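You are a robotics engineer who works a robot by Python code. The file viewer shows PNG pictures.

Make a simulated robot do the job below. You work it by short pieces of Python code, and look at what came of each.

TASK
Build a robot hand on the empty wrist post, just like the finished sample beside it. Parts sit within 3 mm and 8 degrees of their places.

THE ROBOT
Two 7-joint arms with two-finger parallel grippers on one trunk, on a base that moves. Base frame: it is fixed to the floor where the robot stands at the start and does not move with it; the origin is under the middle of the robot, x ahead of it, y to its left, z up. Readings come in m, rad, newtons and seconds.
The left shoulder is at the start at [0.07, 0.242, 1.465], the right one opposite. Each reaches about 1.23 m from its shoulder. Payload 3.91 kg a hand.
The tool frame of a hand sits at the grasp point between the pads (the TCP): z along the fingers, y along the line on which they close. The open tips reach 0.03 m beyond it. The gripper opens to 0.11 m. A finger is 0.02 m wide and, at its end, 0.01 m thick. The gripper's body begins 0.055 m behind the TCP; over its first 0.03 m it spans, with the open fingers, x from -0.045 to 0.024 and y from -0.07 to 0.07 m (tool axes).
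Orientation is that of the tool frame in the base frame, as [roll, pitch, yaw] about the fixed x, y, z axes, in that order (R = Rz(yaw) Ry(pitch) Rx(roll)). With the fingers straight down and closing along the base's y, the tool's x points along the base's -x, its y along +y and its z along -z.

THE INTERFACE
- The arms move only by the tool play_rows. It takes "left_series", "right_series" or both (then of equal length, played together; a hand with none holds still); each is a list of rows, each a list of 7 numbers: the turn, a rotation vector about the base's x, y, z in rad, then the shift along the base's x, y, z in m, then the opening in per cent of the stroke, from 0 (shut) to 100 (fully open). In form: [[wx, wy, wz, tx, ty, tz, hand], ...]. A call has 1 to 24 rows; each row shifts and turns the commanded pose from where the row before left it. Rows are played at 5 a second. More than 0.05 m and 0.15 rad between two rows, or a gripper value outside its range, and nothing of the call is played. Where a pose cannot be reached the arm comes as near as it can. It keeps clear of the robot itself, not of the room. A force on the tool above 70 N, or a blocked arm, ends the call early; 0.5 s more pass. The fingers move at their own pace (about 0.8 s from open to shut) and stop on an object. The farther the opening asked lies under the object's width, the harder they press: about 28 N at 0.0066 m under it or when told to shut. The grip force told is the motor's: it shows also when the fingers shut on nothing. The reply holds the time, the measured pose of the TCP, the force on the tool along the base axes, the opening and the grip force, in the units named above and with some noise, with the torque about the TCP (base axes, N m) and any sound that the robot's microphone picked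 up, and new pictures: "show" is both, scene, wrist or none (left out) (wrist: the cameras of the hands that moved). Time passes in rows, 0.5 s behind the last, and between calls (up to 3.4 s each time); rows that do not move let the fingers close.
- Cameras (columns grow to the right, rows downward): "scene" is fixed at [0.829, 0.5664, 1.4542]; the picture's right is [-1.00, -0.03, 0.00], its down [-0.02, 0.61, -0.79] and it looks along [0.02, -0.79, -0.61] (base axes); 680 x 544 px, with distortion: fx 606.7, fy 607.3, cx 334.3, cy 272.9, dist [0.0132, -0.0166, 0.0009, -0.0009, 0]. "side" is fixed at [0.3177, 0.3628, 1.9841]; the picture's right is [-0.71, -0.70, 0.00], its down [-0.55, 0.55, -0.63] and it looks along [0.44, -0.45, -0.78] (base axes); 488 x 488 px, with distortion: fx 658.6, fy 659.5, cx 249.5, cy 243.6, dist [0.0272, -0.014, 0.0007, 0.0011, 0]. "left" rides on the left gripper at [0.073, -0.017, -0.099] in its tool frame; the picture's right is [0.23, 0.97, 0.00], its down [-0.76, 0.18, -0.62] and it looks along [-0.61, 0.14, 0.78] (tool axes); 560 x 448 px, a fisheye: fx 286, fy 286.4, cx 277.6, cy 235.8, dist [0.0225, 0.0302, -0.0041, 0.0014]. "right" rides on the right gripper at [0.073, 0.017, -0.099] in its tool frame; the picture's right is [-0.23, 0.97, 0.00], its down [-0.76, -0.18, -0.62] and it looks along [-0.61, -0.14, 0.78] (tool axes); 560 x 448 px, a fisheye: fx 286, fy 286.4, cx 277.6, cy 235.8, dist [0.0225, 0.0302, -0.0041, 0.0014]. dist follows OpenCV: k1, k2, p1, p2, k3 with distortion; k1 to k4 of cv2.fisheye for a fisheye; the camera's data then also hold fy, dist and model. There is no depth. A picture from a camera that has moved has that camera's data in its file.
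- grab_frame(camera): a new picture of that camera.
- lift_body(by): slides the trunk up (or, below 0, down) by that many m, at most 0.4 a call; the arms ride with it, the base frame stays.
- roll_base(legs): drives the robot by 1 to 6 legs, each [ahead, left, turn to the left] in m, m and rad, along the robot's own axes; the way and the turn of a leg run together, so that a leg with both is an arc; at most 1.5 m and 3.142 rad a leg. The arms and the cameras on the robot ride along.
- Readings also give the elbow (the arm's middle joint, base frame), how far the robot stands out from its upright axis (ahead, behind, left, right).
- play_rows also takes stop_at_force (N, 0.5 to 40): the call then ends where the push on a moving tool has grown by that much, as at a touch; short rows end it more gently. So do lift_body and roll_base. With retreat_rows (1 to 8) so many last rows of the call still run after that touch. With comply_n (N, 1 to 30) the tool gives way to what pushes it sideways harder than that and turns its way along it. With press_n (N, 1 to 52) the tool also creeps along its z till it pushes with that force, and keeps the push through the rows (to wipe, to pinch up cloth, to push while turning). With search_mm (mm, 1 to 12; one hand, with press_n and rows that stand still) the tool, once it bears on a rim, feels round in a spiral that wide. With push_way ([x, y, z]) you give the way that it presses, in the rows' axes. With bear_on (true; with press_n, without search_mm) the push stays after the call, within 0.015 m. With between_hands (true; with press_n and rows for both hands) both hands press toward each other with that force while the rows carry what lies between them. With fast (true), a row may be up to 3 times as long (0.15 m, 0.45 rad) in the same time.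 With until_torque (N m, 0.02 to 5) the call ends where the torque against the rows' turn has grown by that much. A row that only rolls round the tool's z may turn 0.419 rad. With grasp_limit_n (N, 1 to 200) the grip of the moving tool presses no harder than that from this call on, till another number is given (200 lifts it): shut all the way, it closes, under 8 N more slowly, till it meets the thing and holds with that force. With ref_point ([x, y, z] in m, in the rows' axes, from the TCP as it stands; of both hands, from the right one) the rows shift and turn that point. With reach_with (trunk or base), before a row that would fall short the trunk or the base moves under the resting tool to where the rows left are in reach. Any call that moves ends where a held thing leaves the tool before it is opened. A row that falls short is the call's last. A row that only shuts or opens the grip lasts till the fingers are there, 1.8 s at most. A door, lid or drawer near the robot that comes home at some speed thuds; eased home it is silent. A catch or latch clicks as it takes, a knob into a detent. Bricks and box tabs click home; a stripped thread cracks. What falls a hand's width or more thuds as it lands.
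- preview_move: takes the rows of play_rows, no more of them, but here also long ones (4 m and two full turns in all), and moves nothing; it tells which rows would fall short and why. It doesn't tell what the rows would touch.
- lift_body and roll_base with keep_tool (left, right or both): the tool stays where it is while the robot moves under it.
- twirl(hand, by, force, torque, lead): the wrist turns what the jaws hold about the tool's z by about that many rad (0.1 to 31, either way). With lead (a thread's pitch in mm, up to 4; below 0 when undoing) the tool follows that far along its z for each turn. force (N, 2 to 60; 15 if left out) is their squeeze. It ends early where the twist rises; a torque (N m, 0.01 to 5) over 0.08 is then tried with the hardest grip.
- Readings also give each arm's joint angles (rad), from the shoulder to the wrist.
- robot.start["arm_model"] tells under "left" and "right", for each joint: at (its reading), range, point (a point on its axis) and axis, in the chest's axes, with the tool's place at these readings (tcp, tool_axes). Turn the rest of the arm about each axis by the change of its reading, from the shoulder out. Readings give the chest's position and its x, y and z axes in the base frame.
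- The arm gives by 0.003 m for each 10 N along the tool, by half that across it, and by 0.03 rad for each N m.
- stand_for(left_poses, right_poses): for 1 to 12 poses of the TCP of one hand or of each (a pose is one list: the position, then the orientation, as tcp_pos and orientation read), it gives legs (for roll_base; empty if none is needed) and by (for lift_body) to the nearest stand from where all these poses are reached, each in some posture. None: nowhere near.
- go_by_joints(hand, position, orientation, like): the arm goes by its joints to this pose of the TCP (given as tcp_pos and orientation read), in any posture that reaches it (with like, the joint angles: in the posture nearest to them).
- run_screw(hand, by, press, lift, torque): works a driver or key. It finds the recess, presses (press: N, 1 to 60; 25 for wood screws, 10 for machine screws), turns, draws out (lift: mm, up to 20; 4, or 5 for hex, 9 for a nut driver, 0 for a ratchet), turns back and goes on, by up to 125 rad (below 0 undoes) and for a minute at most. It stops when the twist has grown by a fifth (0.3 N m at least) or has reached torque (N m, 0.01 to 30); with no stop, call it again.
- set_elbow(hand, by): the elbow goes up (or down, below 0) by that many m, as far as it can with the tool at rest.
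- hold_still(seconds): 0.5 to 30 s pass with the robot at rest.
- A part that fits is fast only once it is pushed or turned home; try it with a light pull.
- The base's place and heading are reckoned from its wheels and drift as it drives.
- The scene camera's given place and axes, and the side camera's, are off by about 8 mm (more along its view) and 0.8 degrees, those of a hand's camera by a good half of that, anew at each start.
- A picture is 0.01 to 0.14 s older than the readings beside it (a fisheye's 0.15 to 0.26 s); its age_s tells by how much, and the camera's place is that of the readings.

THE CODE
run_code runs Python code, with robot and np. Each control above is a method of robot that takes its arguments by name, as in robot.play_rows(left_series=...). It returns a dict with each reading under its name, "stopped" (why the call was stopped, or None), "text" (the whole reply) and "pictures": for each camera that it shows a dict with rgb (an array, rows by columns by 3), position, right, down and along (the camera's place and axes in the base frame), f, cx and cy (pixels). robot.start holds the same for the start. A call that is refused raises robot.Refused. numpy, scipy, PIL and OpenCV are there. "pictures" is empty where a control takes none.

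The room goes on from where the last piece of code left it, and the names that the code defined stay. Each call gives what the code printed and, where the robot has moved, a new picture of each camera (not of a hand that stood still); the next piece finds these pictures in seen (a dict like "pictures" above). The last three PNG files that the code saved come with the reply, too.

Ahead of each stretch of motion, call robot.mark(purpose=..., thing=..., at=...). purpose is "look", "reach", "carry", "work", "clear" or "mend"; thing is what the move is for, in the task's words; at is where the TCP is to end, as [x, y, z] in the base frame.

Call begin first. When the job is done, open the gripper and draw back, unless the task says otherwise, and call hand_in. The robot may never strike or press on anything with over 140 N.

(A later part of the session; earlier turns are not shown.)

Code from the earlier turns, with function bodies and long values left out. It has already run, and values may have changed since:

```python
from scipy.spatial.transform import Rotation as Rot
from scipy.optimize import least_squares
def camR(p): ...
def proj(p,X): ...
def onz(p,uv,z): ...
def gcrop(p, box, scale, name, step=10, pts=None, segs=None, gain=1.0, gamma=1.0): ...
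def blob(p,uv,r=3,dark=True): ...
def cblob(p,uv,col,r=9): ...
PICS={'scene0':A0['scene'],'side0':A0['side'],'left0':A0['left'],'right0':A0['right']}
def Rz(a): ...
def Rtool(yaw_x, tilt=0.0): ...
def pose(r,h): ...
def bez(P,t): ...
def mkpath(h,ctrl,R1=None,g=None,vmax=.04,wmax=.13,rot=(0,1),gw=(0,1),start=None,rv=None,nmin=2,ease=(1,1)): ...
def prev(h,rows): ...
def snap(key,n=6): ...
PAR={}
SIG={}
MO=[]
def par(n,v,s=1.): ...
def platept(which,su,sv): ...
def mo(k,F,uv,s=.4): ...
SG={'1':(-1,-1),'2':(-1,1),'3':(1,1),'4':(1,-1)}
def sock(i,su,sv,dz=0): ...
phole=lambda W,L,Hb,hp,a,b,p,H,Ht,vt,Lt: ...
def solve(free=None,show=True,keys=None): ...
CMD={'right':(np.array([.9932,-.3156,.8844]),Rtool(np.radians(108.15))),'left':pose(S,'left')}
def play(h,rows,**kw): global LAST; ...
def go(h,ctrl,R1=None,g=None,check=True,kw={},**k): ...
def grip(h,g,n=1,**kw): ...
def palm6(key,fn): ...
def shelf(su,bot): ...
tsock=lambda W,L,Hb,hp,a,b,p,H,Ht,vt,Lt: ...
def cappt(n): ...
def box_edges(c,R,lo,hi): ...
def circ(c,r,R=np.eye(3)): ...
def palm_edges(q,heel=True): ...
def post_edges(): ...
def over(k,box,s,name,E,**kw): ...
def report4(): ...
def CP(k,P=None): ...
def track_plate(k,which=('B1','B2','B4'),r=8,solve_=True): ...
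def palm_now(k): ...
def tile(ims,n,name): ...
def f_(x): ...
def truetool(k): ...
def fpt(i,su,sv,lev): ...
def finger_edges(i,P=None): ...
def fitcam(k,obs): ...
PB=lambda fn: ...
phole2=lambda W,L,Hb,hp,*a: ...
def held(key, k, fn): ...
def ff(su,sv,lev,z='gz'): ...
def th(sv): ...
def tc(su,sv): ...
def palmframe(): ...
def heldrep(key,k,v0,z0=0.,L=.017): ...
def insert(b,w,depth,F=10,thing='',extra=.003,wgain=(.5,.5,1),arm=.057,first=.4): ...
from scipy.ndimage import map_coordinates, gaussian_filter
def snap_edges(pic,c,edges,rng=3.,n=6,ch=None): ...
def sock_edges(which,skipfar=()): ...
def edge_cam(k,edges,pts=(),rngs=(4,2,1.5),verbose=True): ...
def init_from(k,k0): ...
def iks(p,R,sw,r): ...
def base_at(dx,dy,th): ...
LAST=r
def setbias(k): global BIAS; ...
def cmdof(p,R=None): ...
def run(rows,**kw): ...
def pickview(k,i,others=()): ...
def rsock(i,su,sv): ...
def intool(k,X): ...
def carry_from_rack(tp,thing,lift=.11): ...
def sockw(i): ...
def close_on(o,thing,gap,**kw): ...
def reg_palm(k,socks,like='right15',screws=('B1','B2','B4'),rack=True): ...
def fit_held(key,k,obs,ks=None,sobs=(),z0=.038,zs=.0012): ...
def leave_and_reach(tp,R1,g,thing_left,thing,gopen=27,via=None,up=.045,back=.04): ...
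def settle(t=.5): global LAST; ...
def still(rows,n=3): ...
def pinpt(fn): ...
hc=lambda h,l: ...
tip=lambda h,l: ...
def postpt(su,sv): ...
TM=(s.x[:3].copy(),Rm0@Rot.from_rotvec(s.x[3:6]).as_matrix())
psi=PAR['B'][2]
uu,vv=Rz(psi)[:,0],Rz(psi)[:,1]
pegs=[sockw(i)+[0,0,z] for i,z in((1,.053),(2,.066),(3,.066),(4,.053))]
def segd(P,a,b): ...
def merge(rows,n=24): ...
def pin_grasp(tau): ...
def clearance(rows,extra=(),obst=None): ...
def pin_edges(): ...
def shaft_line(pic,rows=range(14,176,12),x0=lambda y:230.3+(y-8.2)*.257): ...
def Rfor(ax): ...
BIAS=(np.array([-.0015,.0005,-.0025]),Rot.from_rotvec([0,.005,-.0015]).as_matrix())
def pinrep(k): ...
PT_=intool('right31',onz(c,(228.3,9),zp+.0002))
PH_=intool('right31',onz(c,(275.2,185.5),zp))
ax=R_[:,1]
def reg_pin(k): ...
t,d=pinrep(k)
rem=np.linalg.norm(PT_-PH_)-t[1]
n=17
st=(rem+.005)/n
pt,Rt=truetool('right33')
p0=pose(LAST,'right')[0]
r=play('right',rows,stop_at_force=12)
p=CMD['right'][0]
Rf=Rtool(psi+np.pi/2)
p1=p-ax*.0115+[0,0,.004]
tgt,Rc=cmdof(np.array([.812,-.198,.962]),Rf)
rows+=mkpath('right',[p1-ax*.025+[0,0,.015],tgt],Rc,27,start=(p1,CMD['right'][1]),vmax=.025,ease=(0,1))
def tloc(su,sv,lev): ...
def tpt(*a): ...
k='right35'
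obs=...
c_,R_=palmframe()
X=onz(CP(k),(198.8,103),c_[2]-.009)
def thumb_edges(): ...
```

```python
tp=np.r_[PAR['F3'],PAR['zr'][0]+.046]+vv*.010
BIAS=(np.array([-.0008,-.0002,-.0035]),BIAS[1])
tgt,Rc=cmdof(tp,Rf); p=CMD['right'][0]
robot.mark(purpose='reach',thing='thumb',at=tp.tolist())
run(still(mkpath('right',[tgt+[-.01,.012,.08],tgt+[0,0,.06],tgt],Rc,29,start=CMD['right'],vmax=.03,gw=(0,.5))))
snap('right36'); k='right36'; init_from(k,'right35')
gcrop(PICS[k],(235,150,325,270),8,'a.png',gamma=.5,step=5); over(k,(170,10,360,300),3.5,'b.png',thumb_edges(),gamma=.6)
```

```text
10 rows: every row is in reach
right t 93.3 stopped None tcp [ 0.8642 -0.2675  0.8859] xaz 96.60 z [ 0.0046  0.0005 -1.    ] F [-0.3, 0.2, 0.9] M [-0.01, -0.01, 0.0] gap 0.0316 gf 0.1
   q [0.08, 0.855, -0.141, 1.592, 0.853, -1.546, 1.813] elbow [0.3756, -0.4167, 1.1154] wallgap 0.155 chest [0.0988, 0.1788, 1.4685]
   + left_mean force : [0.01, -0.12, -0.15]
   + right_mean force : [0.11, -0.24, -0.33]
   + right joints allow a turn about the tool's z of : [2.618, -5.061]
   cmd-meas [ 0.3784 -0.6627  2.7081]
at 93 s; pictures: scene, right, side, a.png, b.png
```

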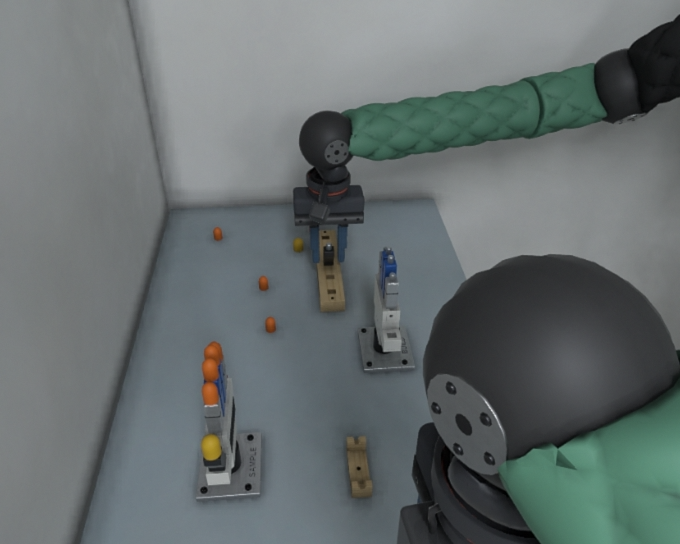

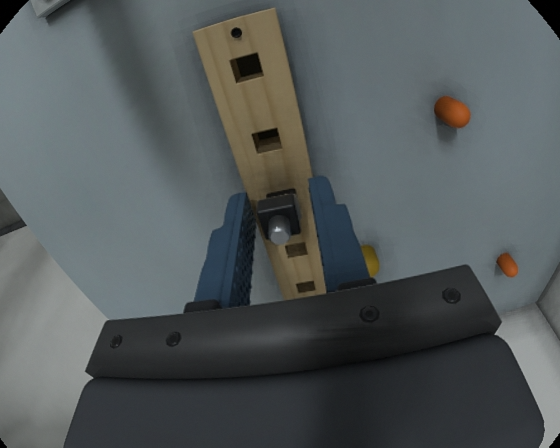

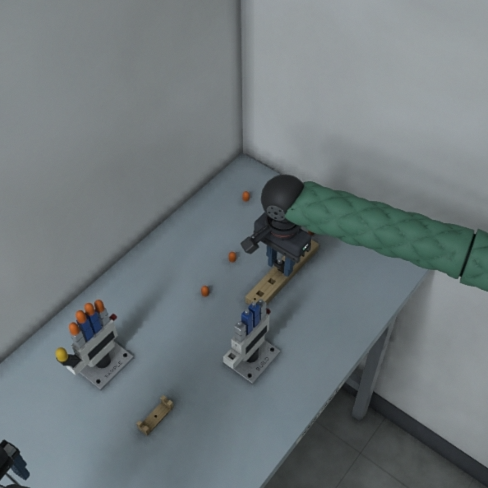

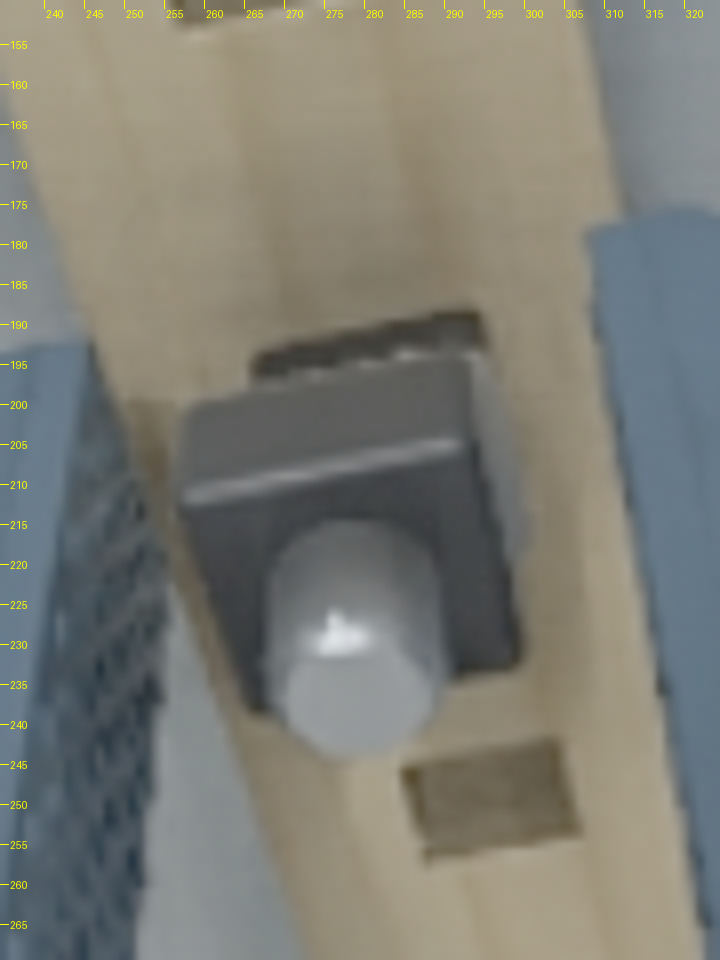

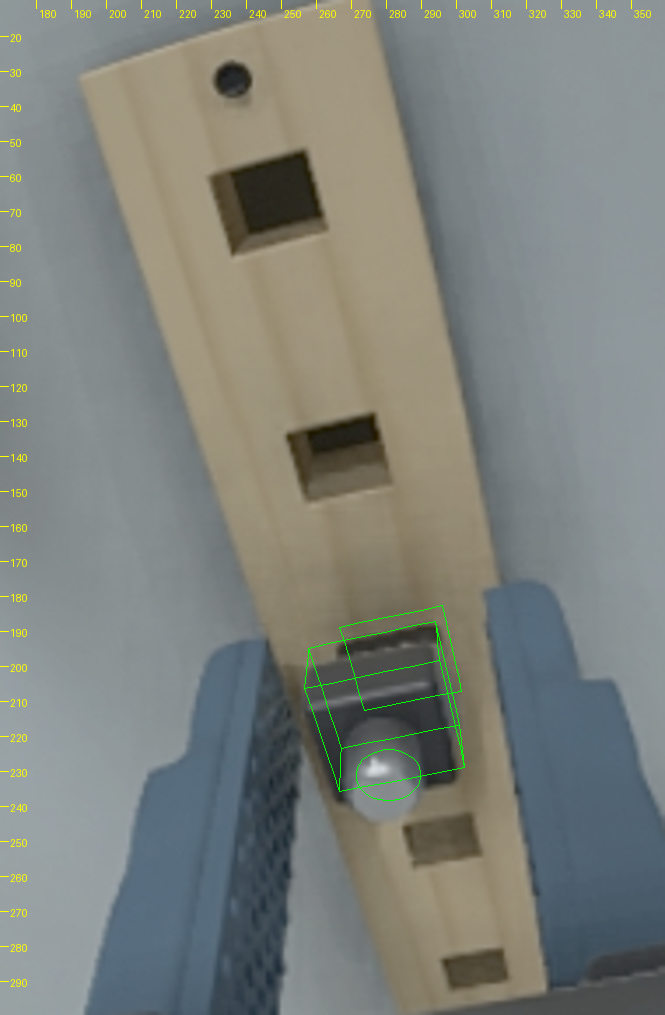

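```python
k='right36'; SIG['e_'+k]=(np.zeros(6),np.array([.003]*3+[.003]*3))
for i,cs in {1:[(229,59.3),(257.3,52),(263.3,75.3),(235.7,82.8)],2:[(251.3,133.5),(276.7,127.5),(281.7,148),(256.5,153.5)],4:[(284.5,245.3),(304.3,241.6),(307.3,253.8),(287.6,257.5)],5:[(295.7,283.3),(313.3,280.5),(315,290),(297.7,292.7)]}.items():
    for s_,uv in zip([(-1,1),(1,1),(1,-1),(-1,-1)],cs): mo(k,rsock(i,*s_),uv,.6)
mo(k,lambda P:P['R1'],blob(PICS[k],(236,32.3),7),.5)
for n,uv,r_ in[('C2',(453,112),22),('C1',(507,265),16)]: mo(k,cappt(n),cblob(PICS[k],uv,None,r_),1.)
TH36=[((0,0,2),(279.2,236.5),.5),((-1,1,1),(256.3,211.8),.7),((1,1,1),(293.7,204.5),.7),((1,-1,1),(300,233),.7),((-1,-1,1),(265.5,239),.7)]
for a,uv,s_ in TH36: mo(k,tpt(*a),uv,s_)
solve(free=['e_'+k,'F3','tm'],keys=[k,'right16','right32','right9','right8'])
o=intool(k,np.r_[PAR['F3'],PAR['zr']]); print('thumb base in tool mm',o*1000); setbias(k)
assert abs(o[1])<.002
close_on(o,'thumb',(.015,.02)); snap('right37',4)
gcrop(PICS['right37'],(235,150,325,270),8,'a.png',gamma=.5,step=5)
c_,R_=palmframe(); TS=c_+R_@[0,PAR['pd'][9],-PAR['pd'][8]]; print(TS)
Ri=Rtool(PAR['palmB'][5]+np.pi/2); tp=TS+[0,0,.017+.007]-Ri@np.array([o[0],0,o[2]]); print(tp)
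tgt,Rc=cmdof(tp,Ri); p=CMD['right'][0]
rows=[[0,0,0,0,0,.008,0],[0,0,0,0,0,.018,0]]+mkpath('right',[p+[0,0,.09],np.array([.86,-.17,.99]),np.array([.85,.03,.99]),tgt+[.01,.025,.02],tgt+[0,0,.012],tgt],Rc,0,start=(p+[0,0,.026],CMD['right'][1]),vmax=.035,ease=(0,1))
print(np.round(p+np.cumsum(np.array(rows)[:,3:6],0),3).tolist())
print(clearance(rows,extra=[(o[0],0,o[2]+.017),(o[0]-.009,.009,o[2]),(o[0]-.009,-.009,o[2])],obst=pegs))
```

```text
cost 41.4 n 189
  e_right36 [-0.0002  0.0008 -0.001  -0.0034 -0.0002 -0.0005] +- [2.2 2.  1.6 0.3 0.4 0.3]
  F3 [ 0.8649 -0.2784] +- [0.1 0.3]
  tm [0.0087 0.0086 0.0139 0.0393 0.0493] +- [0.1 0.1 0.3 0.3 0.3]
   right36 rms 0.40 max 1.09;   right16 rms 0.78 max 2.83;   right32 rms 0.45 max 1.13;   right9 rms 0.41 max 0.94;   right8 rms 0.90 max 2.35;
thumb base in tool mm [-10.9642  -0.6692  45.3383]
bias mm [-0.442   0.9089 -4.1989] mrad [-2.3179  2.5562 -0.4977]
right t 94.3 stopped None tcp [ 0.8642 -0.268   0.8859] xaz 96.60 z [ 0.0035  0.0014 -1.    ] F [-0.2, 0.7, -0.7] M [-0.02, 0.0, 0.01] gap 0.0174 gf 28.0
   q [0.079, 0.857, -0.14, 1.593, 0.855, -1.548, 1.812] elbow [0.3755, -0.4176, 1.1127] wallgap 0.154 chest [0.0988, 0.1788, 1.4685]
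   + right joints allow a turn about the tool's z of : [2.618, -5.061]
   cmd-meas [-0.2864 -0.239   2.7081]
[ 0.7676 -0.0316  0.8995]
[ 0.7664 -0.0207  0.9688]
[[0.864, -0.268, 0.897], [0.864, -0.268, 0.915], [0.863, -0.256, 0.944], [0.861, -0.228, 0.961], [0.858, -0.197, 0.971], [0.854, -0.165, 0.977], [0.849, -0.133, 0.982], [0.841, -0.101, 0.985], [0.831, -0.07, 0.987], [0.817, -0.04, 0.988], [0.794, -0.016, 0.988], [0.772, -0.017, 0.982], [0.767, -0.022, 0.973]]
[0.091 0.091 0.088 0.085 0.075 0.055 0.041 0.036 0.03  0.018 0.027 0.021 0.019]
at 94 s; pictures: scene, right, side, a.png
```

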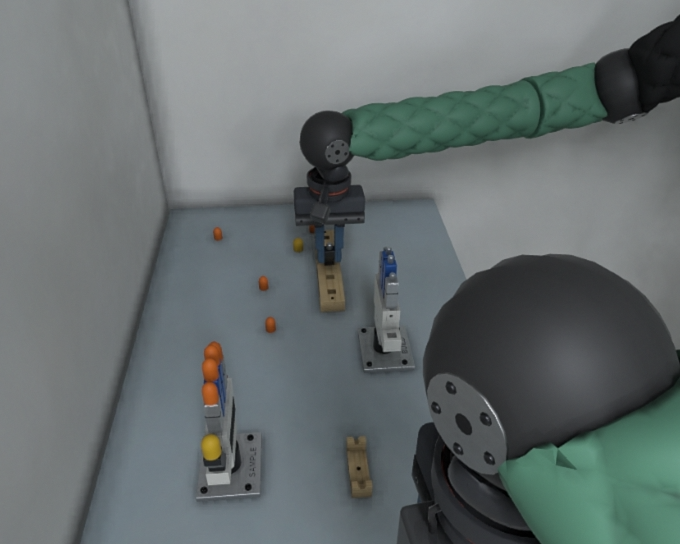

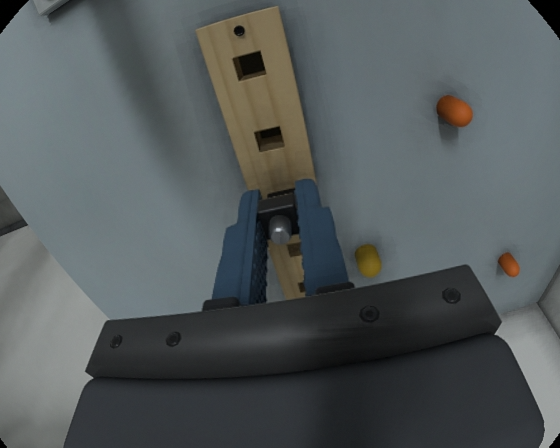

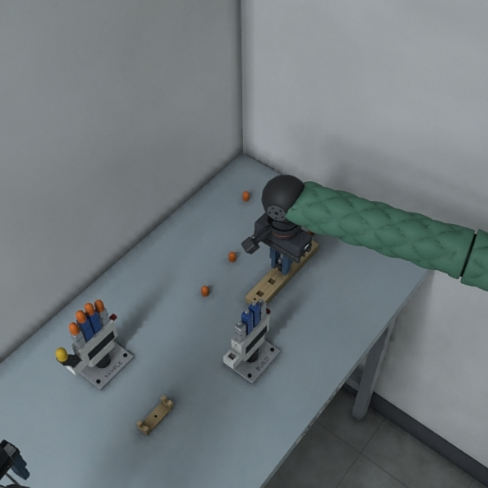

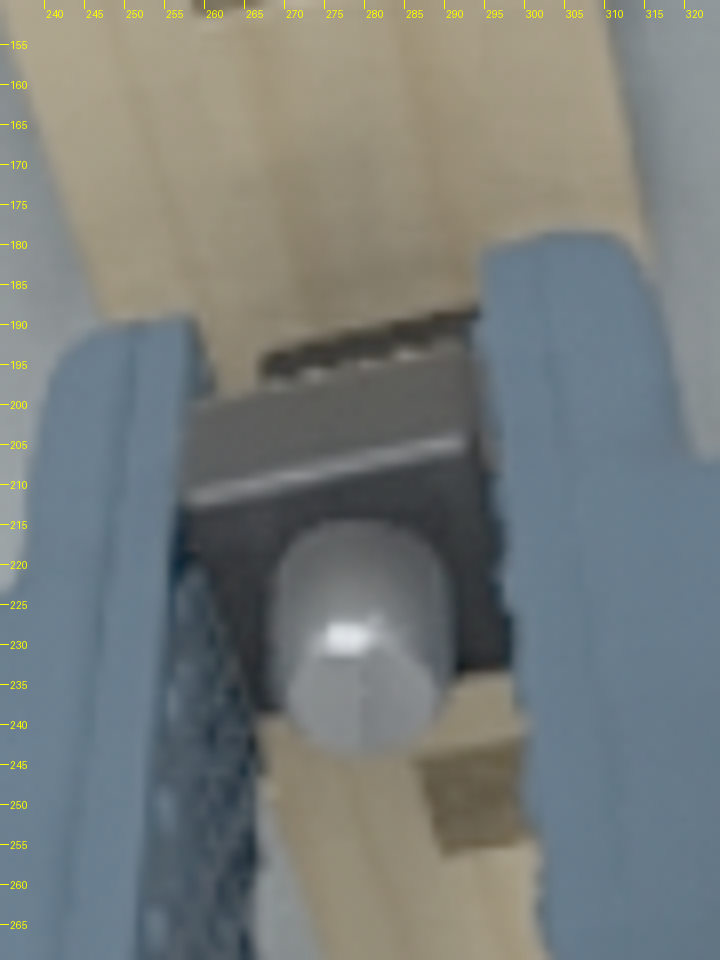

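```python
tgt,Rc=cmdof(tp+vv*.001,Ri)
rows=[[0,0,0,0,0,.008,0],[0,0,0,0,0,.018,0]]+mkpath('right',[p+[0,0,.09],np.array([.865,-.16,.99]),np.array([.865,.06,.99]),tgt+[.01,.035,.02],tgt+[0,.002,.014],tgt],Rc,0,start=(p+[0,0,.026],CMD['right'][1]),vmax=.035,ease=(0,1))
cl=clearance(rows,extra=[(o[0],0,o[2]+.017),(o[0]-.009,.009,o[2]),(o[0]-.009,-.009,o[2])],obst=pegs); print(cl); assert cl[:-2].min()>.024
robot.mark(purpose='carry',thing='thumb',at=tp.tolist())
run(still(rows))
snap('right38');snap('scene38');snap('side38'); k='right38'; init_from(k,'right36')
gcrop(PICS[k],(240,140,320,250),9,'a.png',gamma=.55,step=5)
gcrop(PICS['scene38'],(370,285,415,360),12,'b.png',gamma=.6,step=5)
over(k,(200,120,380,300),5,'c.png',palm_edges(PAR['palmB'],False),gamma=.7)
```

```text
[0.091 0.091 0.088 0.087 0.07  0.052 0.039 0.04  0.037 0.03  0.037 0.024 0.02 ]
16 rows: every row is in reach
right t 97.7 stopped None tcp [ 0.7667 -0.0211  0.9725] xaz 96.20 z [ 0.0007  0.0081 -1.    ] F [0.9, 0.1, 0.1] M [0.03, 0.01, 0.02] gap 0.0174 gf 27.8
   q [0.19, 0.792, -0.403, 2.012, 0.82, -1.763, 2.313] elbow [0.4101, -0.3757, 1.0887] wallgap 0.192 chest [0.0978, 0.1796, 1.4668]
   + left_mean force : [0.01, 0.1, 0.21]
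   + right_mean force : [0.01, 0.31, -0.38]
   + right joints allow a turn about the tool's z of : [1.047, -5.585]
   cmd-meas [0.0759 0.4854 0.5122]
at 98 s; pictures: scene, right, side, a.png, b.png, c.png
```

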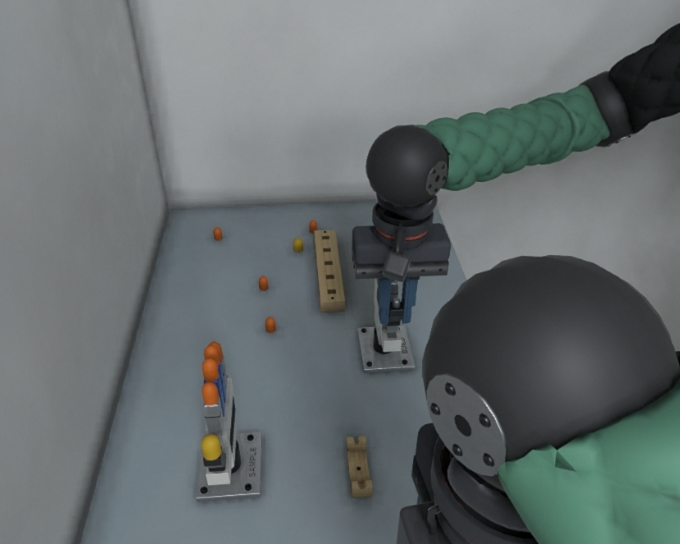

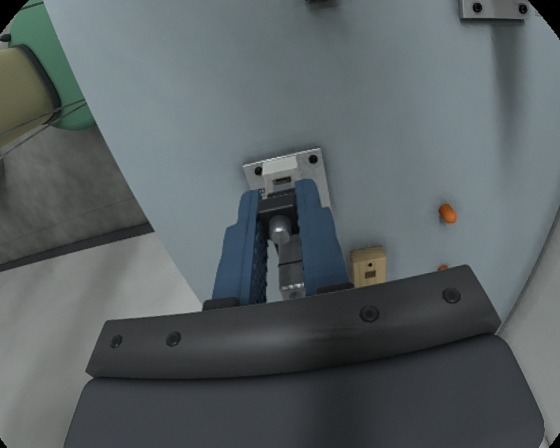

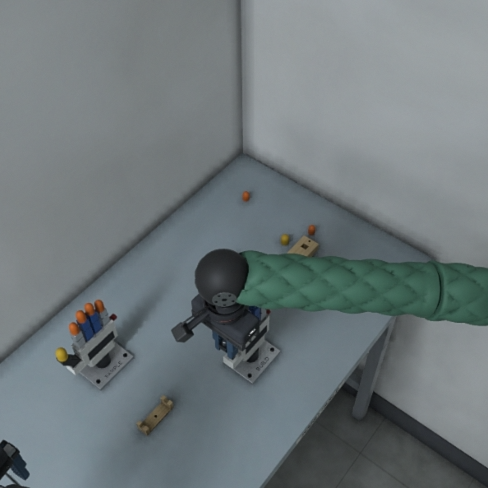

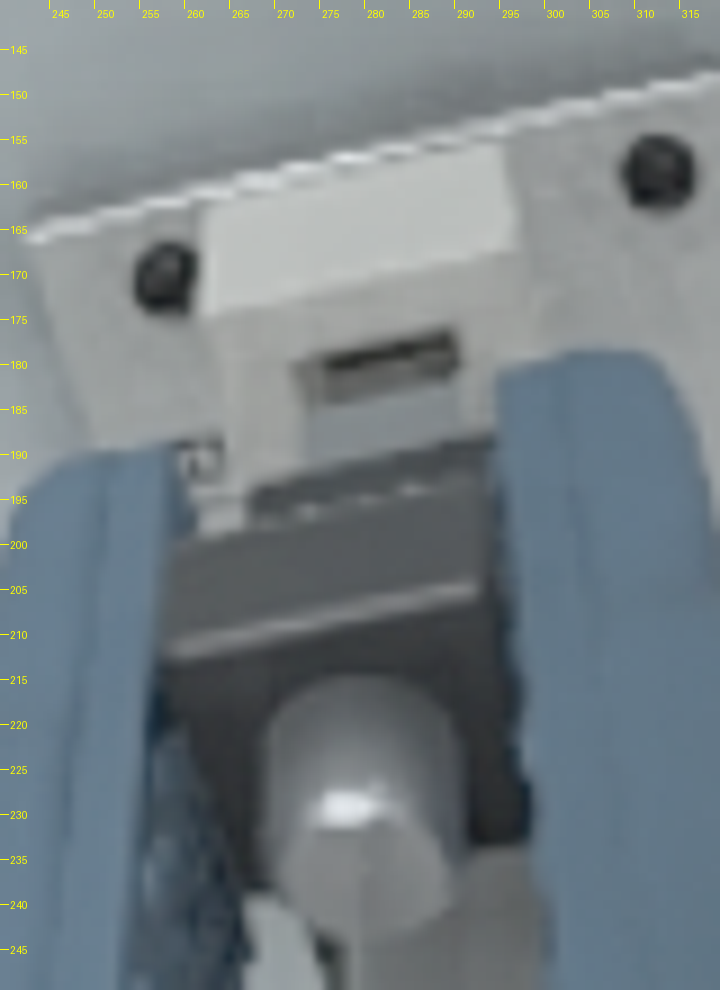

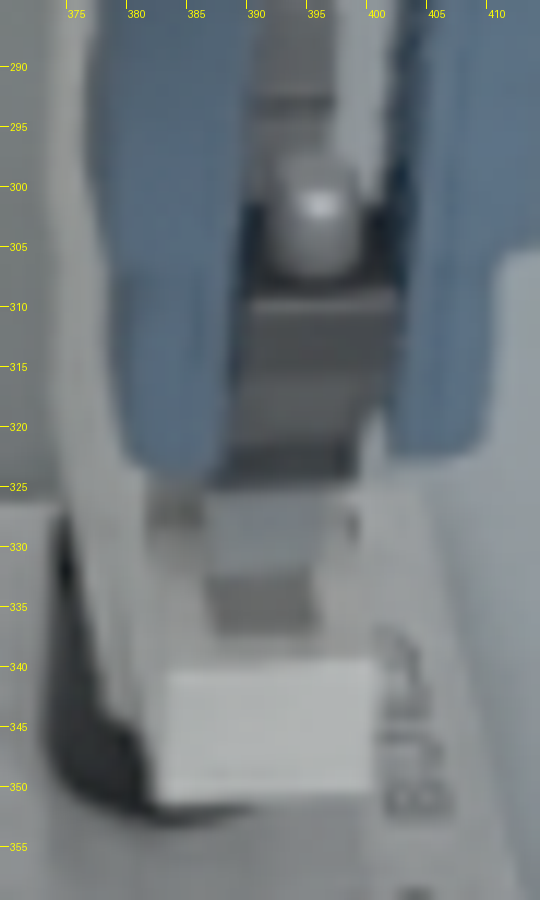

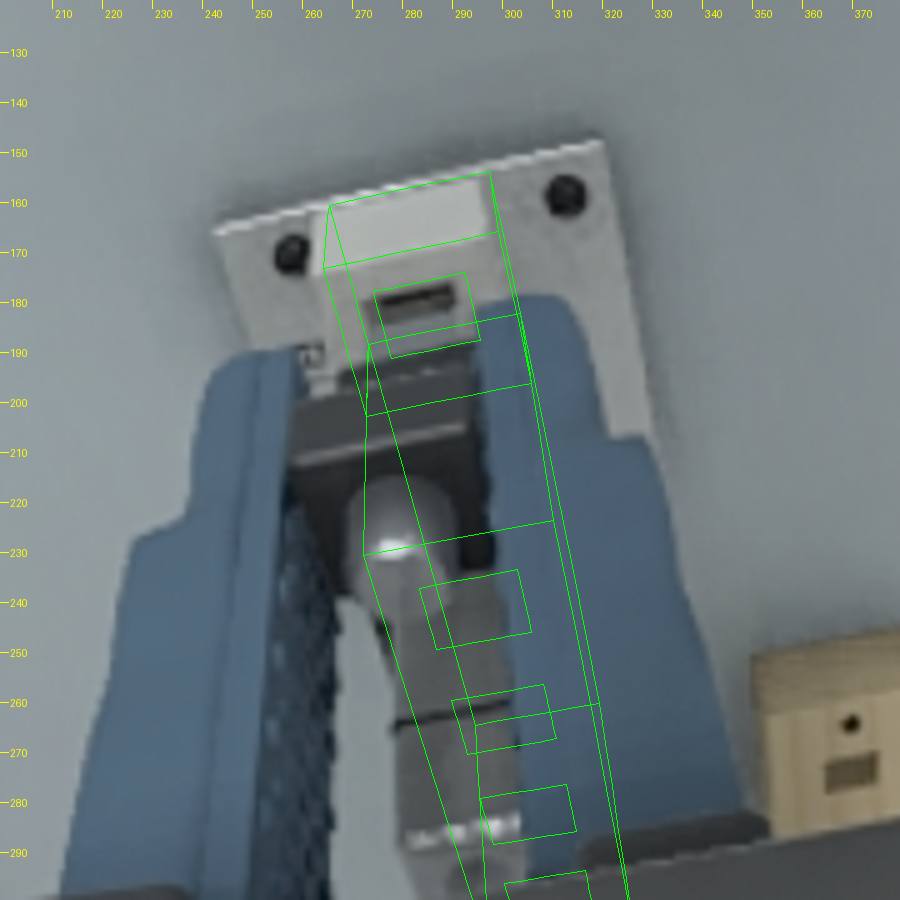

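```python
k='right38'; SIG['e_'+k]=(np.zeros(6),np.array([.003]*3+[.003]*3))
mo(k,platept('B',1,1),blob(PICS[k],(312.8,158.7),6),.3); mo(k,platept('B',-1,1),(258.2,170.5),.5); mo(k,lambda P:P['R1'],blob(PICS[k],(370,264.3),3),.4)
for n,uv in dict(S1=(477,8),S4=(522,9)).items(): mo(k,platept('Sm',*SG[n[1]]),blob(PICS[k],uv,6),.8)
mo(k,cappt('C4'),cblob(PICS[k],(448,213),None,16),1.)
def tsc(su,sv): return lambda W,L,Hb,hp,a,b,p,H,Ht,vt,Lt:(su*a,vt+sv*b,-Ht)
for fn,uv in[(shelf(-1,0),(261.3,175)),(shelf(1,0),(297.3,167.3)),(shelf(-1,1),(262,162.5)),(shelf(1,1),(295.3,155.3)),(tsc(-1,1),(271.8,179.8)),(tsc(1,1),(290.4,175.8))]: mo(k,PB(fn),uv,.4)
SIG['palmB']=(PAR['palmB'].copy(),np.array([.0003,.0003,.0001,.003,.003,.006])); SIG['pd']=(PAR['pd'].copy(),np.array([.0001,.0001,.0004,.0002,.0001,.0001,.0001,.001,.0005,.0005,.0005]))
solve(free=['e_'+k,'palmB','pd'],keys=[k])
# the hand is turned half round now: part axes u,v,z = tool y, x, -z
def held2(key,k,fn):
    A=np.array([[0,1,0],[1,0,0],[0,0,-1.]])
    def F(P):
        q=P[key]; c=CP(k,P); Rt=camR(c)@TM[1].T; pt=c['position']-Rt@TM[0]
        return pt+Rt@(q[:3]+A@Rot.from_rotvec(q[3:6]).as_matrix()@np.array(fn(P)))
    return F
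held_old=held; held=held2
par('ht',[o[0],0,o[2],0,0,0],[.0007,.0003,.0007,.006,.003,.005]); par('tt',[.006,.005,.015],[.0002,.0003,.002])
ttc=lambda su:(lambda P:(su*P['tt'][0],P['tt'][1],-P['tt'][2]))
for fn,uv,s_ in[(ttc(-1),(273.2,184.8),.5),(ttc(1),(290.7,181),.5),(tloc(0,0,2),(279.7,236.4),.5),(tloc(-1,1,1),(256.7,212),.7),(tloc(-1,1,0),(266.2,193.5),1.)]: mo(k,held('ht',k,fn),uv,s_)
mo('scene38',held('ht',k,ttc(0)),(391,332.2),.7); mo('scene38',held('ht',k,tloc(0,1,0)),(393,325),.7)
solve(free=['ht','tt'],keys=[k,'scene38'])
b,w=heldrep('ht',k,PAR['pd'][9],-PAR['pd'][8]); setbias(k)
```

```text
cost 4.6 n 51
  e_right38 [-0.0006  0.0008  0.0008 -0.0019 -0.0014 -0.0003] +- [2.2 2.5 1.7 0.7 0.6 0.7]
  palmB [ 0.7732 -0.0871  0.9316  0.0026 -0.0032  0.1043] +- [0.3 0.3 0.1 3.  2.9 4.3]
  pd [0.012  0.042  0.0529 0.0091 0.0063 0.0053 0.0201 0.0731 0.0323 0.0555 0.0659] +- [0.1 0.1 0.4 0.2 0.1 0.1 0.1 1.  0.4 0.3 0.3]
   right38 rms 0.22 max 0.79;
cost 7.0 n 51
  ht [-0.0111 -0.      0.045  -0.0003  0.0003  0.0002] +- [0.4 0.2 0.6 5.  2.5 4.8]
  tt [0.0059 0.005  0.0152] +- [0.2 0.3 0.8]
   right38 rms 0.24 max 0.79;   scene38 rms 0.85 max 1.35;
tenon end from socket mm [0.7963 1.0147 7.3068] rot deg [ 0.1373 -0.0008  0.0429]
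bias mm [ 0.1031  0.6085 -4.1845] mrad [ 3.3649 -0.3467  0.5765]
at 98 s; pictures: none, as the robot has not moved
```

```python
r=insert(b*[.9,.9,1],w,.017,F=11,thing='thumb',extra=.006,arm=.062,first=.35)
snap('right39');snap('scene39');snap('side39')
gcrop(PICS['right39'],(240,140,320,250),9,'a.png',gamma=.55,step=5)
gcrop(PICS['scene39'],(370,285,415,360),12,'b.png',gamma=.6,step=5)
```

```text
right t 99.6 stopped None tcp [ 0.7656 -0.0214  0.9452] xaz 95.86 z [ 0.005  -0.0035 -1.    ] F [-1.0, 0.4, 10.7] M [-0.39, -0.01, -0.02] gap 0.0173 gf 28.3
   q [0.18, 0.787, -0.431, 1.979, 0.791, -1.723, 2.309] elbow [0.4066, -0.3742, 1.0866] wallgap 0.194 chest [0.0958, 0.1809, 1.4676]
   + right joints allow a turn about the tool's z of : [1.222, -5.585]
   + heard : snap
   cmd-meas [ 0.551  -0.1236 -2.4945]
went down mm 27.3 of 24.3
at 100 s; pictures: scene, right, side, a.png, b.png
```

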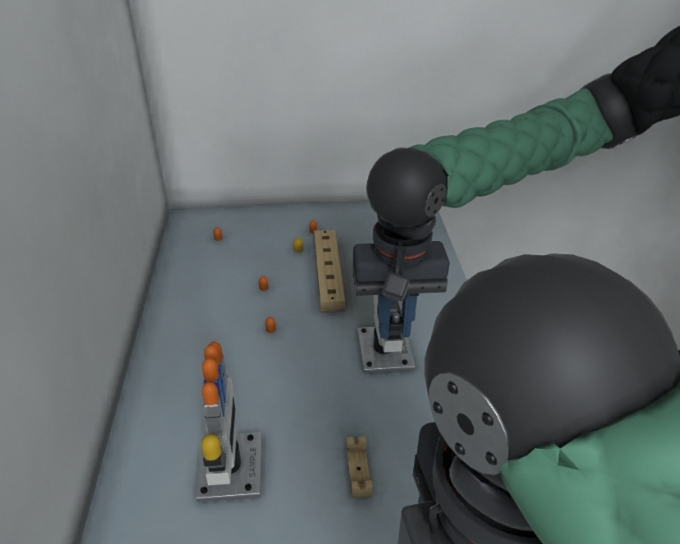

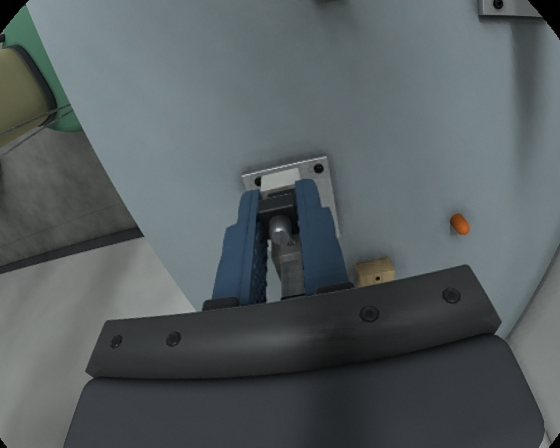

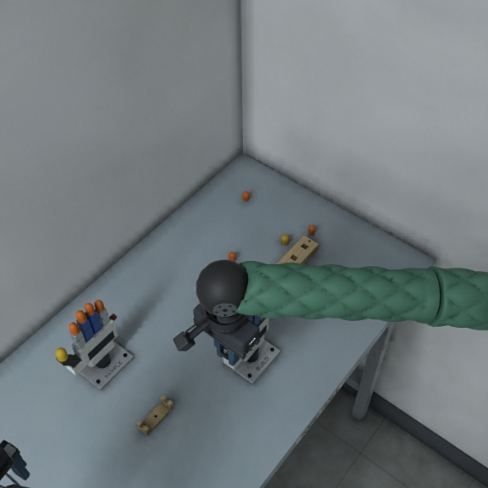

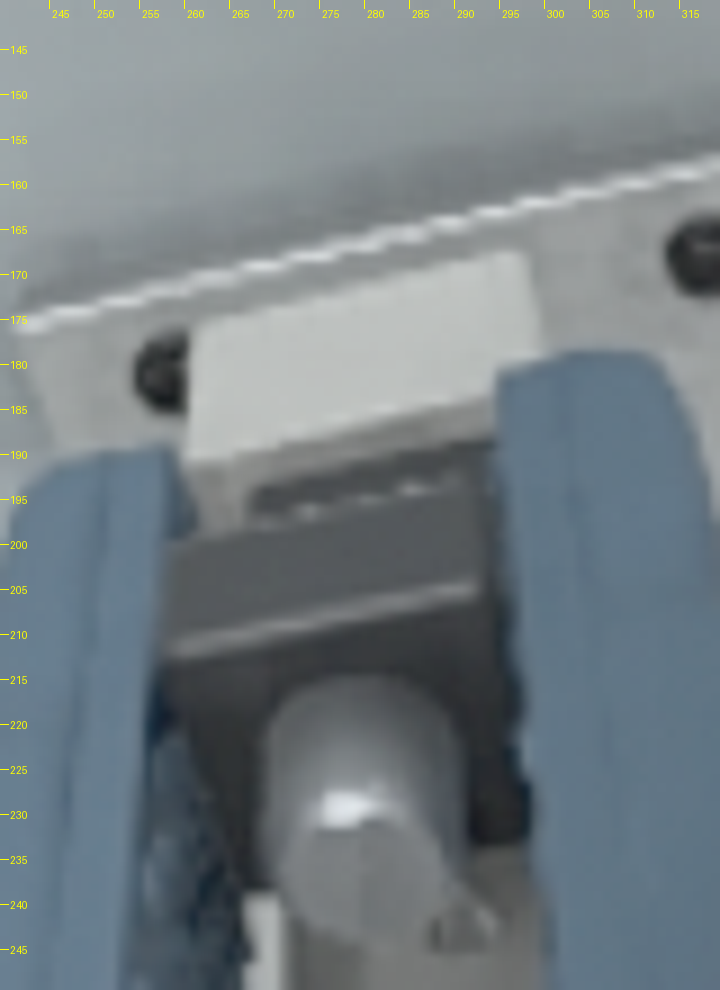

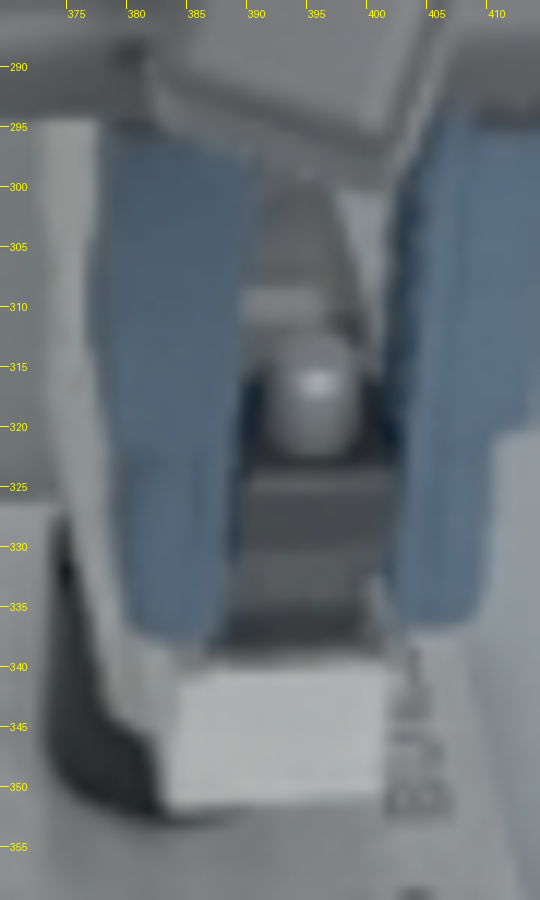

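```python
from scipy.spatial import ConvexHull
def chroma(pic):
    a=pic['rgb'].astype(float); return (a[...,0]-a[...,2])/(a.sum(2)+15)
def cap_contour(pic,uv,rmax=30,n=48,lum=True):
    a=pic['rgb'].astype(float); s=chroma(pic); out=[]
    rr=np.arange(0,rmax,.1); d=a[...,0]-a[...,2]
    for t in np.linspace(0,2*np.pi,n,endpoint=False):
        P=np.array(uv)[None]+rr[:,None]*[np.cos(t),np.sin(t)]
        pr=map_coordinates(s,P.T[::-1],order=1,mode='nearest'); i=np.argmax(pr<.08)
        if i<30 or i>len(rr)-35: continue
        pd_=map_coordinates(d,P.T[::-1],order=1,mode='nearest'); th_=(pd_[i-25]+pd_[i+22])/2
        j=i-25+np.argmax(pd_[i-25:i+23]<th_); out.append(P[j])
    return np.array(out)
_t=np.linspace(0,2*np.pi,40,endpoint=False)
def cap_pts(c,r,h,dome):
    rings=[(r,0)]+[(r*np.cos(e),h-dome+dome*np.sin(e)) for e in np.linspace(0,np.pi/2*.95,7)]
    return c+np.concatenate([np.c_[rr*np.cos(_t),rr*np.sin(_t),np.full(40,z)] for rr,z in rings])
def hull_dist(cam,X,U):
    H=ConvexHull(proj(cam,X)).equations; return (U@H[:,:2].T+H[:,2]).max(1)
views={'o':[('right20','C3'),('right25','C3'),('right16','C2'),('right16','C4'),('right36','C2'),('right38','C4'),('right2','C2'),('right8','C2'),('right32','C4'),('right32','C2'),('right3','C3'),('right20','C1'),('right36','C1'),('right1','C1')],'y':[('right20','CY'),('right25','CY'),('right2','CY'),('right1','CY'),('right35','CY')]}
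CAPD={}
for col,vs in views.items():
    D=[(CP(k),n,cap_contour(PICS[k],proj(CP(k),cappt(n)(PAR))[0])) for k,n in vs]
    def f(x):
        return np.concatenate([hull_dist(c,cap_pts(np.r_[PAR[n]+x[3+2*i:5+2*i],PAR['zt']],*x[:3]),U) for i,(c,n,U) in enumerate(D)])
    s=least_squares(f,np.r_[.0075,.02,.0075,np.zeros(2*len(D))],loss='soft_l1',f_scale=.3,x_scale=.001,diff_step=None); CAPD[col]=s.x[:3]
    print(col,s.x[:3],'rms',s.fun.std()); print([(v,np.round(s.x[3+2*i:5+2*i]*1000,1).tolist()) for i,v in enumerate(vs)])
```

```text
o [0.008  0.024  0.0103] rms 0.15131426263918918
[(('right20', 'C3'), [0.0, 0.3]), (('right25', 'C3'), [0.1, 0.0]), (('right16', 'C2'), [-0.7, 0.4]), (('right16', 'C4'), [-0.3, -0.2]), (('right36', 'C2'), [0.1, 0.0]), (('right38', 'C4'), [0.3, -0.3]), (('right2', 'C2'), [0.5, -0.5]), (('right8', 'C2'), [0.7, 0.3]), (('right32', 'C4'), [0.8, 0.4]), (('right32', 'C2'), [0.9, -0.1]), (('right3', 'C3'), [-0.0, -0.2]), (('right20', 'C1'), [-0.3, 0.2]), (('right36', 'C1'), [1.6, -1.6]), (('right1', 'C1'), [0.5, 1.0])]
y [0.0094 0.0236 0.0093] rms 0.17030734732857333
[(('right20', 'CY'), [-0.1, 0.1]), (('right25', 'CY'), [-0.1, 0.1]), (('right2', 'CY'), [0.0, -0.4]), (('right1', 'CY'), [0.1, 0.5]), (('right35', 'CY'), [-0.0, -0.4])]
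at 100 s; pictures: none, as the robot has not moved
```

```python
ZT=PAR['zt'][0]; p=CMD['right'][0]
robot.mark(purpose='clear',thing='thumb',at=(p+[0,0,.045]).tolist())
play('right',[[0,0,0,0,0,.003,27],[0,0,0,0,0,.003,27],[0,0,0,0,.001,.018,27],[0,0,0,.001,.003,.026,27]])
BIAS=(np.array([-.0003,.0004,-.004]),Rot.from_rotvec([0,.001,0]).as_matrix())
def reach_cap(n,ctrl,g=26,R=None):
    tp=np.r_[PAR[n],ZT+.034]; tgt,Rc=cmdof(tp,Rf if R is None else R)
    rows=mkpath('right',ctrl(CMD['right'][0],tgt)+[tgt+[0,0,.07],tgt],Rc,g,start=CMD['right'],vmax=.038,ease=(0,1),rot=(0,.7))
    last=rows.pop(); rows+=[[*(np.array(last[:6])*f_),last[6]] for f_ in(.7,.3)]
    print(np.round(CMD['right'][0]+np.cumsum(np.array(rows)[:,3:6],0),3).tolist()); cl=clearance(rows,obst=OBST); print(cl)
    assert cl.min()>.012
    robot.mark(purpose='reach',thing='yellow cap' if n=='CY' else 'orange cap',at=tp.tolist())
    return run(still(rows,2))
THP=TS+vv*PAR['tm'][2]+[0,0,PAR['tm'][4]]
OBST=pegs+[THP]
def cap_in_tool(k,col,uv0,zknown=None,sel=None):
    U=cap_contour(PICS[k],uv0)
    if sel is not None: U=U[sel(U)]
    c=CP(k); pt,Rt=truetool(k)
    def f(x):
        r=hull_dist(c,cap_pts(x,*CAPD[col]),U)/.3
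        return r if zknown is None else np.r_[r,(x[2]-zknown[0])/zknown[1]]
    s=least_squares(f,pt+Rt@[0,0,.034],loss='soft_l1',f_scale=1,x_scale=.001); o=Rt.T@(s.x-pt)
    print('cap base in tool mm',o*1000,'n',len(U),'rms px %.2f'%(s.fun[:len(U)].std()*.3)); return o,s.x,U
reach_cap('C4',lambda p,t:[p+[.03,.005,.025],t+[-.03,.03,.16]])
snap('right40'); k='right40'; init_from(k,'right38')
o,X,U=cap_in_tool(k,'o',(279,202))
gcrop(PICS[k],(235,160,325,250),9,'a.png',gamma=.7,step=5,pts=U)
```

```text
right t 100.9 stopped None tcp [ 0.7668 -0.016   0.9903] xaz 95.80 z [ 0.0009  0.0071 -1.    ] F [-0.2, 0.5, 1.2] M [0.0, 0.01, -0.02] gap 0.0293 gf 0.0
   q [0.209, 0.792, -0.4, 2.033, 0.836, -1.796, 2.334] elbow [0.4157, -0.3742, 1.0954] wallgap 0.193 chest [0.0981, 0.1798, 1.4679]
   + right joints allow a turn about the tool's z of : [0.873, -5.585]
   cmd-meas [ 0.351  -1.5236  2.4055]
[[0.8, -0.027, 1.004], [0.833, -0.044, 1.003], [0.864, -0.063, 0.995], [0.892, -0.082, 0.98], [0.916, -0.1, 0.958], [0.934, -0.114, 0.929], [0.946, -0.123, 0.895], [0.95, -0.127, 0.868], [0.95, -0.127, 0.859], [0.95, -0.127, 0.855]]
[0.017 0.034 0.058 0.067 0.082 0.098 0.108 0.111 0.111 0.112]
12 rows: every row is in reach
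right t 103.3 stopped None tcp [ 0.9474 -0.1262  0.8517] xaz 95.80 z [ 0.0009  0.0071 -1.    ] F [0.6, -0.5, 0.4] M [0.02, -0.01, 0.04] gap 0.0293 gf 0.0
   q [0.391, 0.726, -0.454, 1.407, 0.805, -1.518, 1.934] elbow [0.483, -0.328, 1.0979] wallgap 0.232 chest [0.1002, 0.1805, 1.469]
   + left_mean force : [-0.17, 0.1, 0.0]
   + right_mean force : [-0.03, -0.29, -0.48]
   + right joints allow a turn about the tool's z of : [2.094, -5.061]
   cmd-meas [ 2.5397 -0.9874  3.1758]
cap base in tool mm [-0.7878  0.8811 33.4585] n 42 rms px 0.20
at 103 s; pictures: scene, right, side, a.png
```

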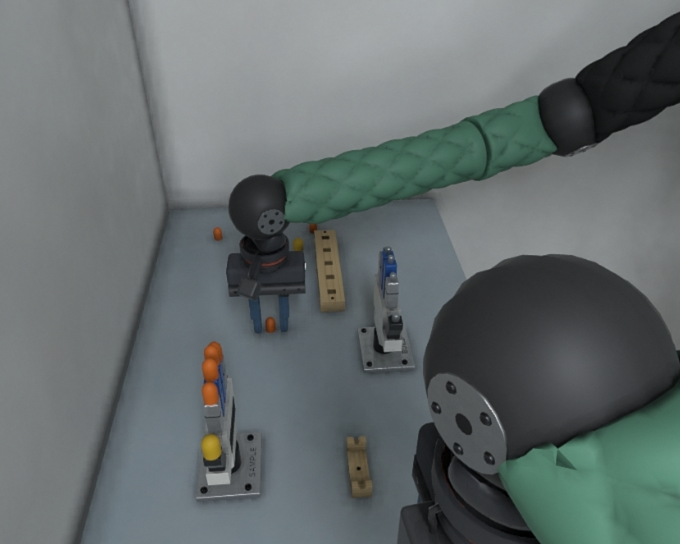

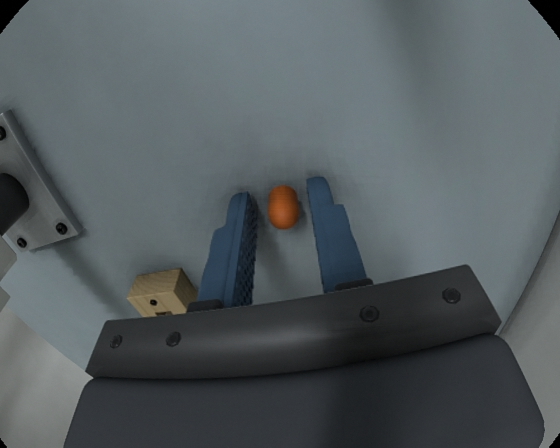

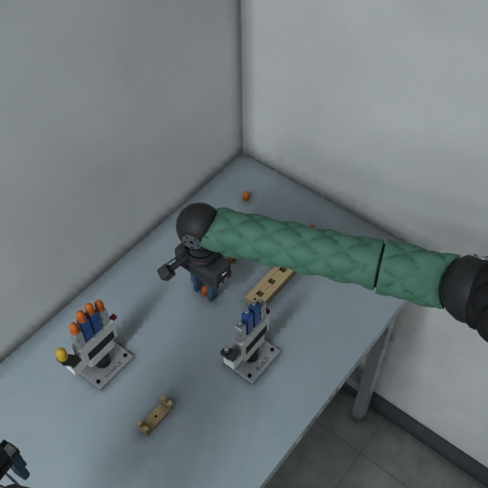

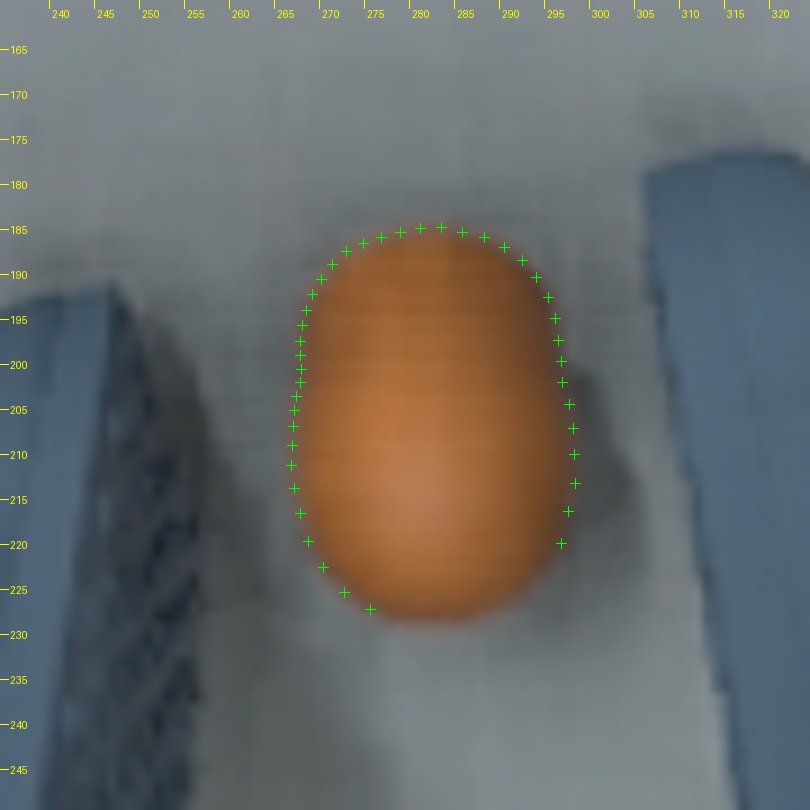

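```python
def auto_reg(k,items,like):
    init_from(k,like); SIG['e_'+k]=(np.zeros(6),np.array([.002]*3+[.003]*3)); MO[:]=[m for m in MO if m[0]!=k]
    for it in range(2):
        MO[:]=[m for m in MO if m[0]!=k]; c=CP(k)
        for n in items:
            if n[0]=='C': F=cappt(n); uv=proj(c,F(PAR))[0]; mo(k,F,cblob(PICS[k],uv,None,int(np.clip(5.2/np.linalg.norm(F(PAR)-c['position']),11,26))),1.)
            else:
                F=(lambda P,n=n:P[n]) if n[0] in'RP' else platept('B' if n[0]=='B' else 'Sm',*SG[n[1]]); uv=proj(c,F(PAR))[0]
                r_=int(np.clip((1.0 if n[0] in 'RP' else 1.7)/np.linalg.norm(F(PAR)-c['position']),4,10)); mo(k,F,blob(PICS[k],blob(PICS[k],uv,r_),r_),.5)
        solve(free=['e_'+k],keys=[k],show=bool(it))
auto_reg(k,['B4','B1','R1','C4'],'right38'); setbias(k)
o,X,U=cap_in_tool(k,'o',(282,207),(ZT,.0007)); print(X)
close_on(o,'orange cap',(.013,.018)); snap('right41',4)
o1,X,U=cap_in_tool('right41' if init_from('right41',k) is None else 0,'o',(281,207),(ZT,.0007),sel=lambda U:np.abs(U[:,1]-207)>12)
gcrop(PICS['right41'],(235,160,325,250),9,'b.png',gamma=.7,step=5,pts=U)
c_,R_=palmframe(); PEG={i:sockw(i)+R_[:,2]*z for i,z in((1,.053),(2,.066),(3,.066),(4,.053))}
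def carry_cap(peg,o,ctrl,thing='orange cap',hover=.008):
    tp=peg+[0,0,hover]-Rf@np.array([o[0],0,o[2]]); tgt,Rc=cmdof(tp,Rf); p=CMD['right'][0]
    rows=mkpath('right',[p+[0,0,.08]]+ctrl(p,tgt)+[tgt+[0,0,.02],tgt],Rc,0,start=CMD['right'],vmax=.038,rot=(.1,.8))
    print(np.round(p+np.cumsum(np.array(rows)[:,3:6],0),3).tolist()); cl=clearance(rows,extra=[(o[0],0,o[2])],obst=OBST); print(cl)
    assert cl[:-2].min()>.012
    robot.mark(purpose='carry',thing=thing,at=tp.tolist())
    return run(still(rows))
BIAS=(np.array([-.0003,.0002,-.004]),BIAS[1])
carry_cap(PEG[1],o1,lambda p,t:[p+[-.02,-.005,.21],t+[.04,-.005,.03]])
snap('right42');snap('scene42');snap('side42'); init_from('right42','right38')
gcrop(PICS['right42'],(225,90,325,240),7,'a.png',gamma=.7,step=5,pts=proj(CP('right42'),np.array(list(PEG.values()))))
```

```text
cost 1.0 n 18
  e_right40 [-0.0002  0.0001  0.0005 -0.0019 -0.001  -0.0005] +- [2.  1.9 1.7 0.5 0.4 0.6]
   right40 rms 0.16 max 0.27;
bias mm [-1.321   0.6839 -4.564 ] mrad [ 5.2974 -0.4428 -9.7542]
cap base in tool mm [-0.7755  0.921  33.391 ] n 48 rms px 0.17
[ 0.9497 -0.127   0.8169]
right t 104.5 stopped None tcp [ 0.9498 -0.1258  0.8522] xaz 96.43 z [-0.0026  0.0088 -1.    ] F [-0.2, 0.6, 0.8] M [0.02, -0.01, -0.03] gap 0.0149 gf 27.7
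   q [0.394, 0.724, -0.456, 1.401, 0.808, -1.52, 1.922] elbow [0.4798, -0.3272, 1.096] wallgap 0.233 chest [0.1003, 0.1806, 1.469]
   + right joints allow a turn about the tool's z of : [2.094, -5.061]
   cmd-meas [ 1.0552 -1.2863  2.6758]
cap base in tool mm [-0.9031 -0.1335 32.4574] n 25 rms px 0.34
[[0.951, -0.127, 0.871], [0.947, -0.127, 0.907], [0.939, -0.128, 0.942], [0.925, -0.128, 0.976], [0.904, -0.127, 1.005], [0.877, -0.125, 1.029], [0.844, -0.123, 1.043], [0.808, -0.12, 1.047], [0.782, -0.117, 1.039], [0.776, -0.116, 1.029]]
[0.112 0.109 0.101 0.094 0.09  0.07  0.044 0.023 0.015 0.008]
13 rows: every row is in reach
right t 107.2 stopped None tcp [ 0.7739 -0.1167  1.0261] xaz 97.00 z [-0.0006 -0.0001 -1.    ] F [0.0, 0.2, 0.4] M [0.02, -0.02, -0.01] gap 0.0149 gf 27.8
   q [0.147, 1.0, -0.312, 2.04, 1.002, -1.705, 2.26] elbow [0.4035, -0.4561, 1.1745] wallgap 0.113 chest [0.0976, 0.179, 1.4671]
   + left_mean force : [0.23, -0.24, 0.25]
   + right_mean force : [-0.11, 0.35, 0.02]
   + right joints allow a turn about the tool's z of : [1.047, -5.411]
   cmd-meas [2.495  0.2007 2.8635]
at 107 s; pictures: scene, right, side, b.png, a.png
```

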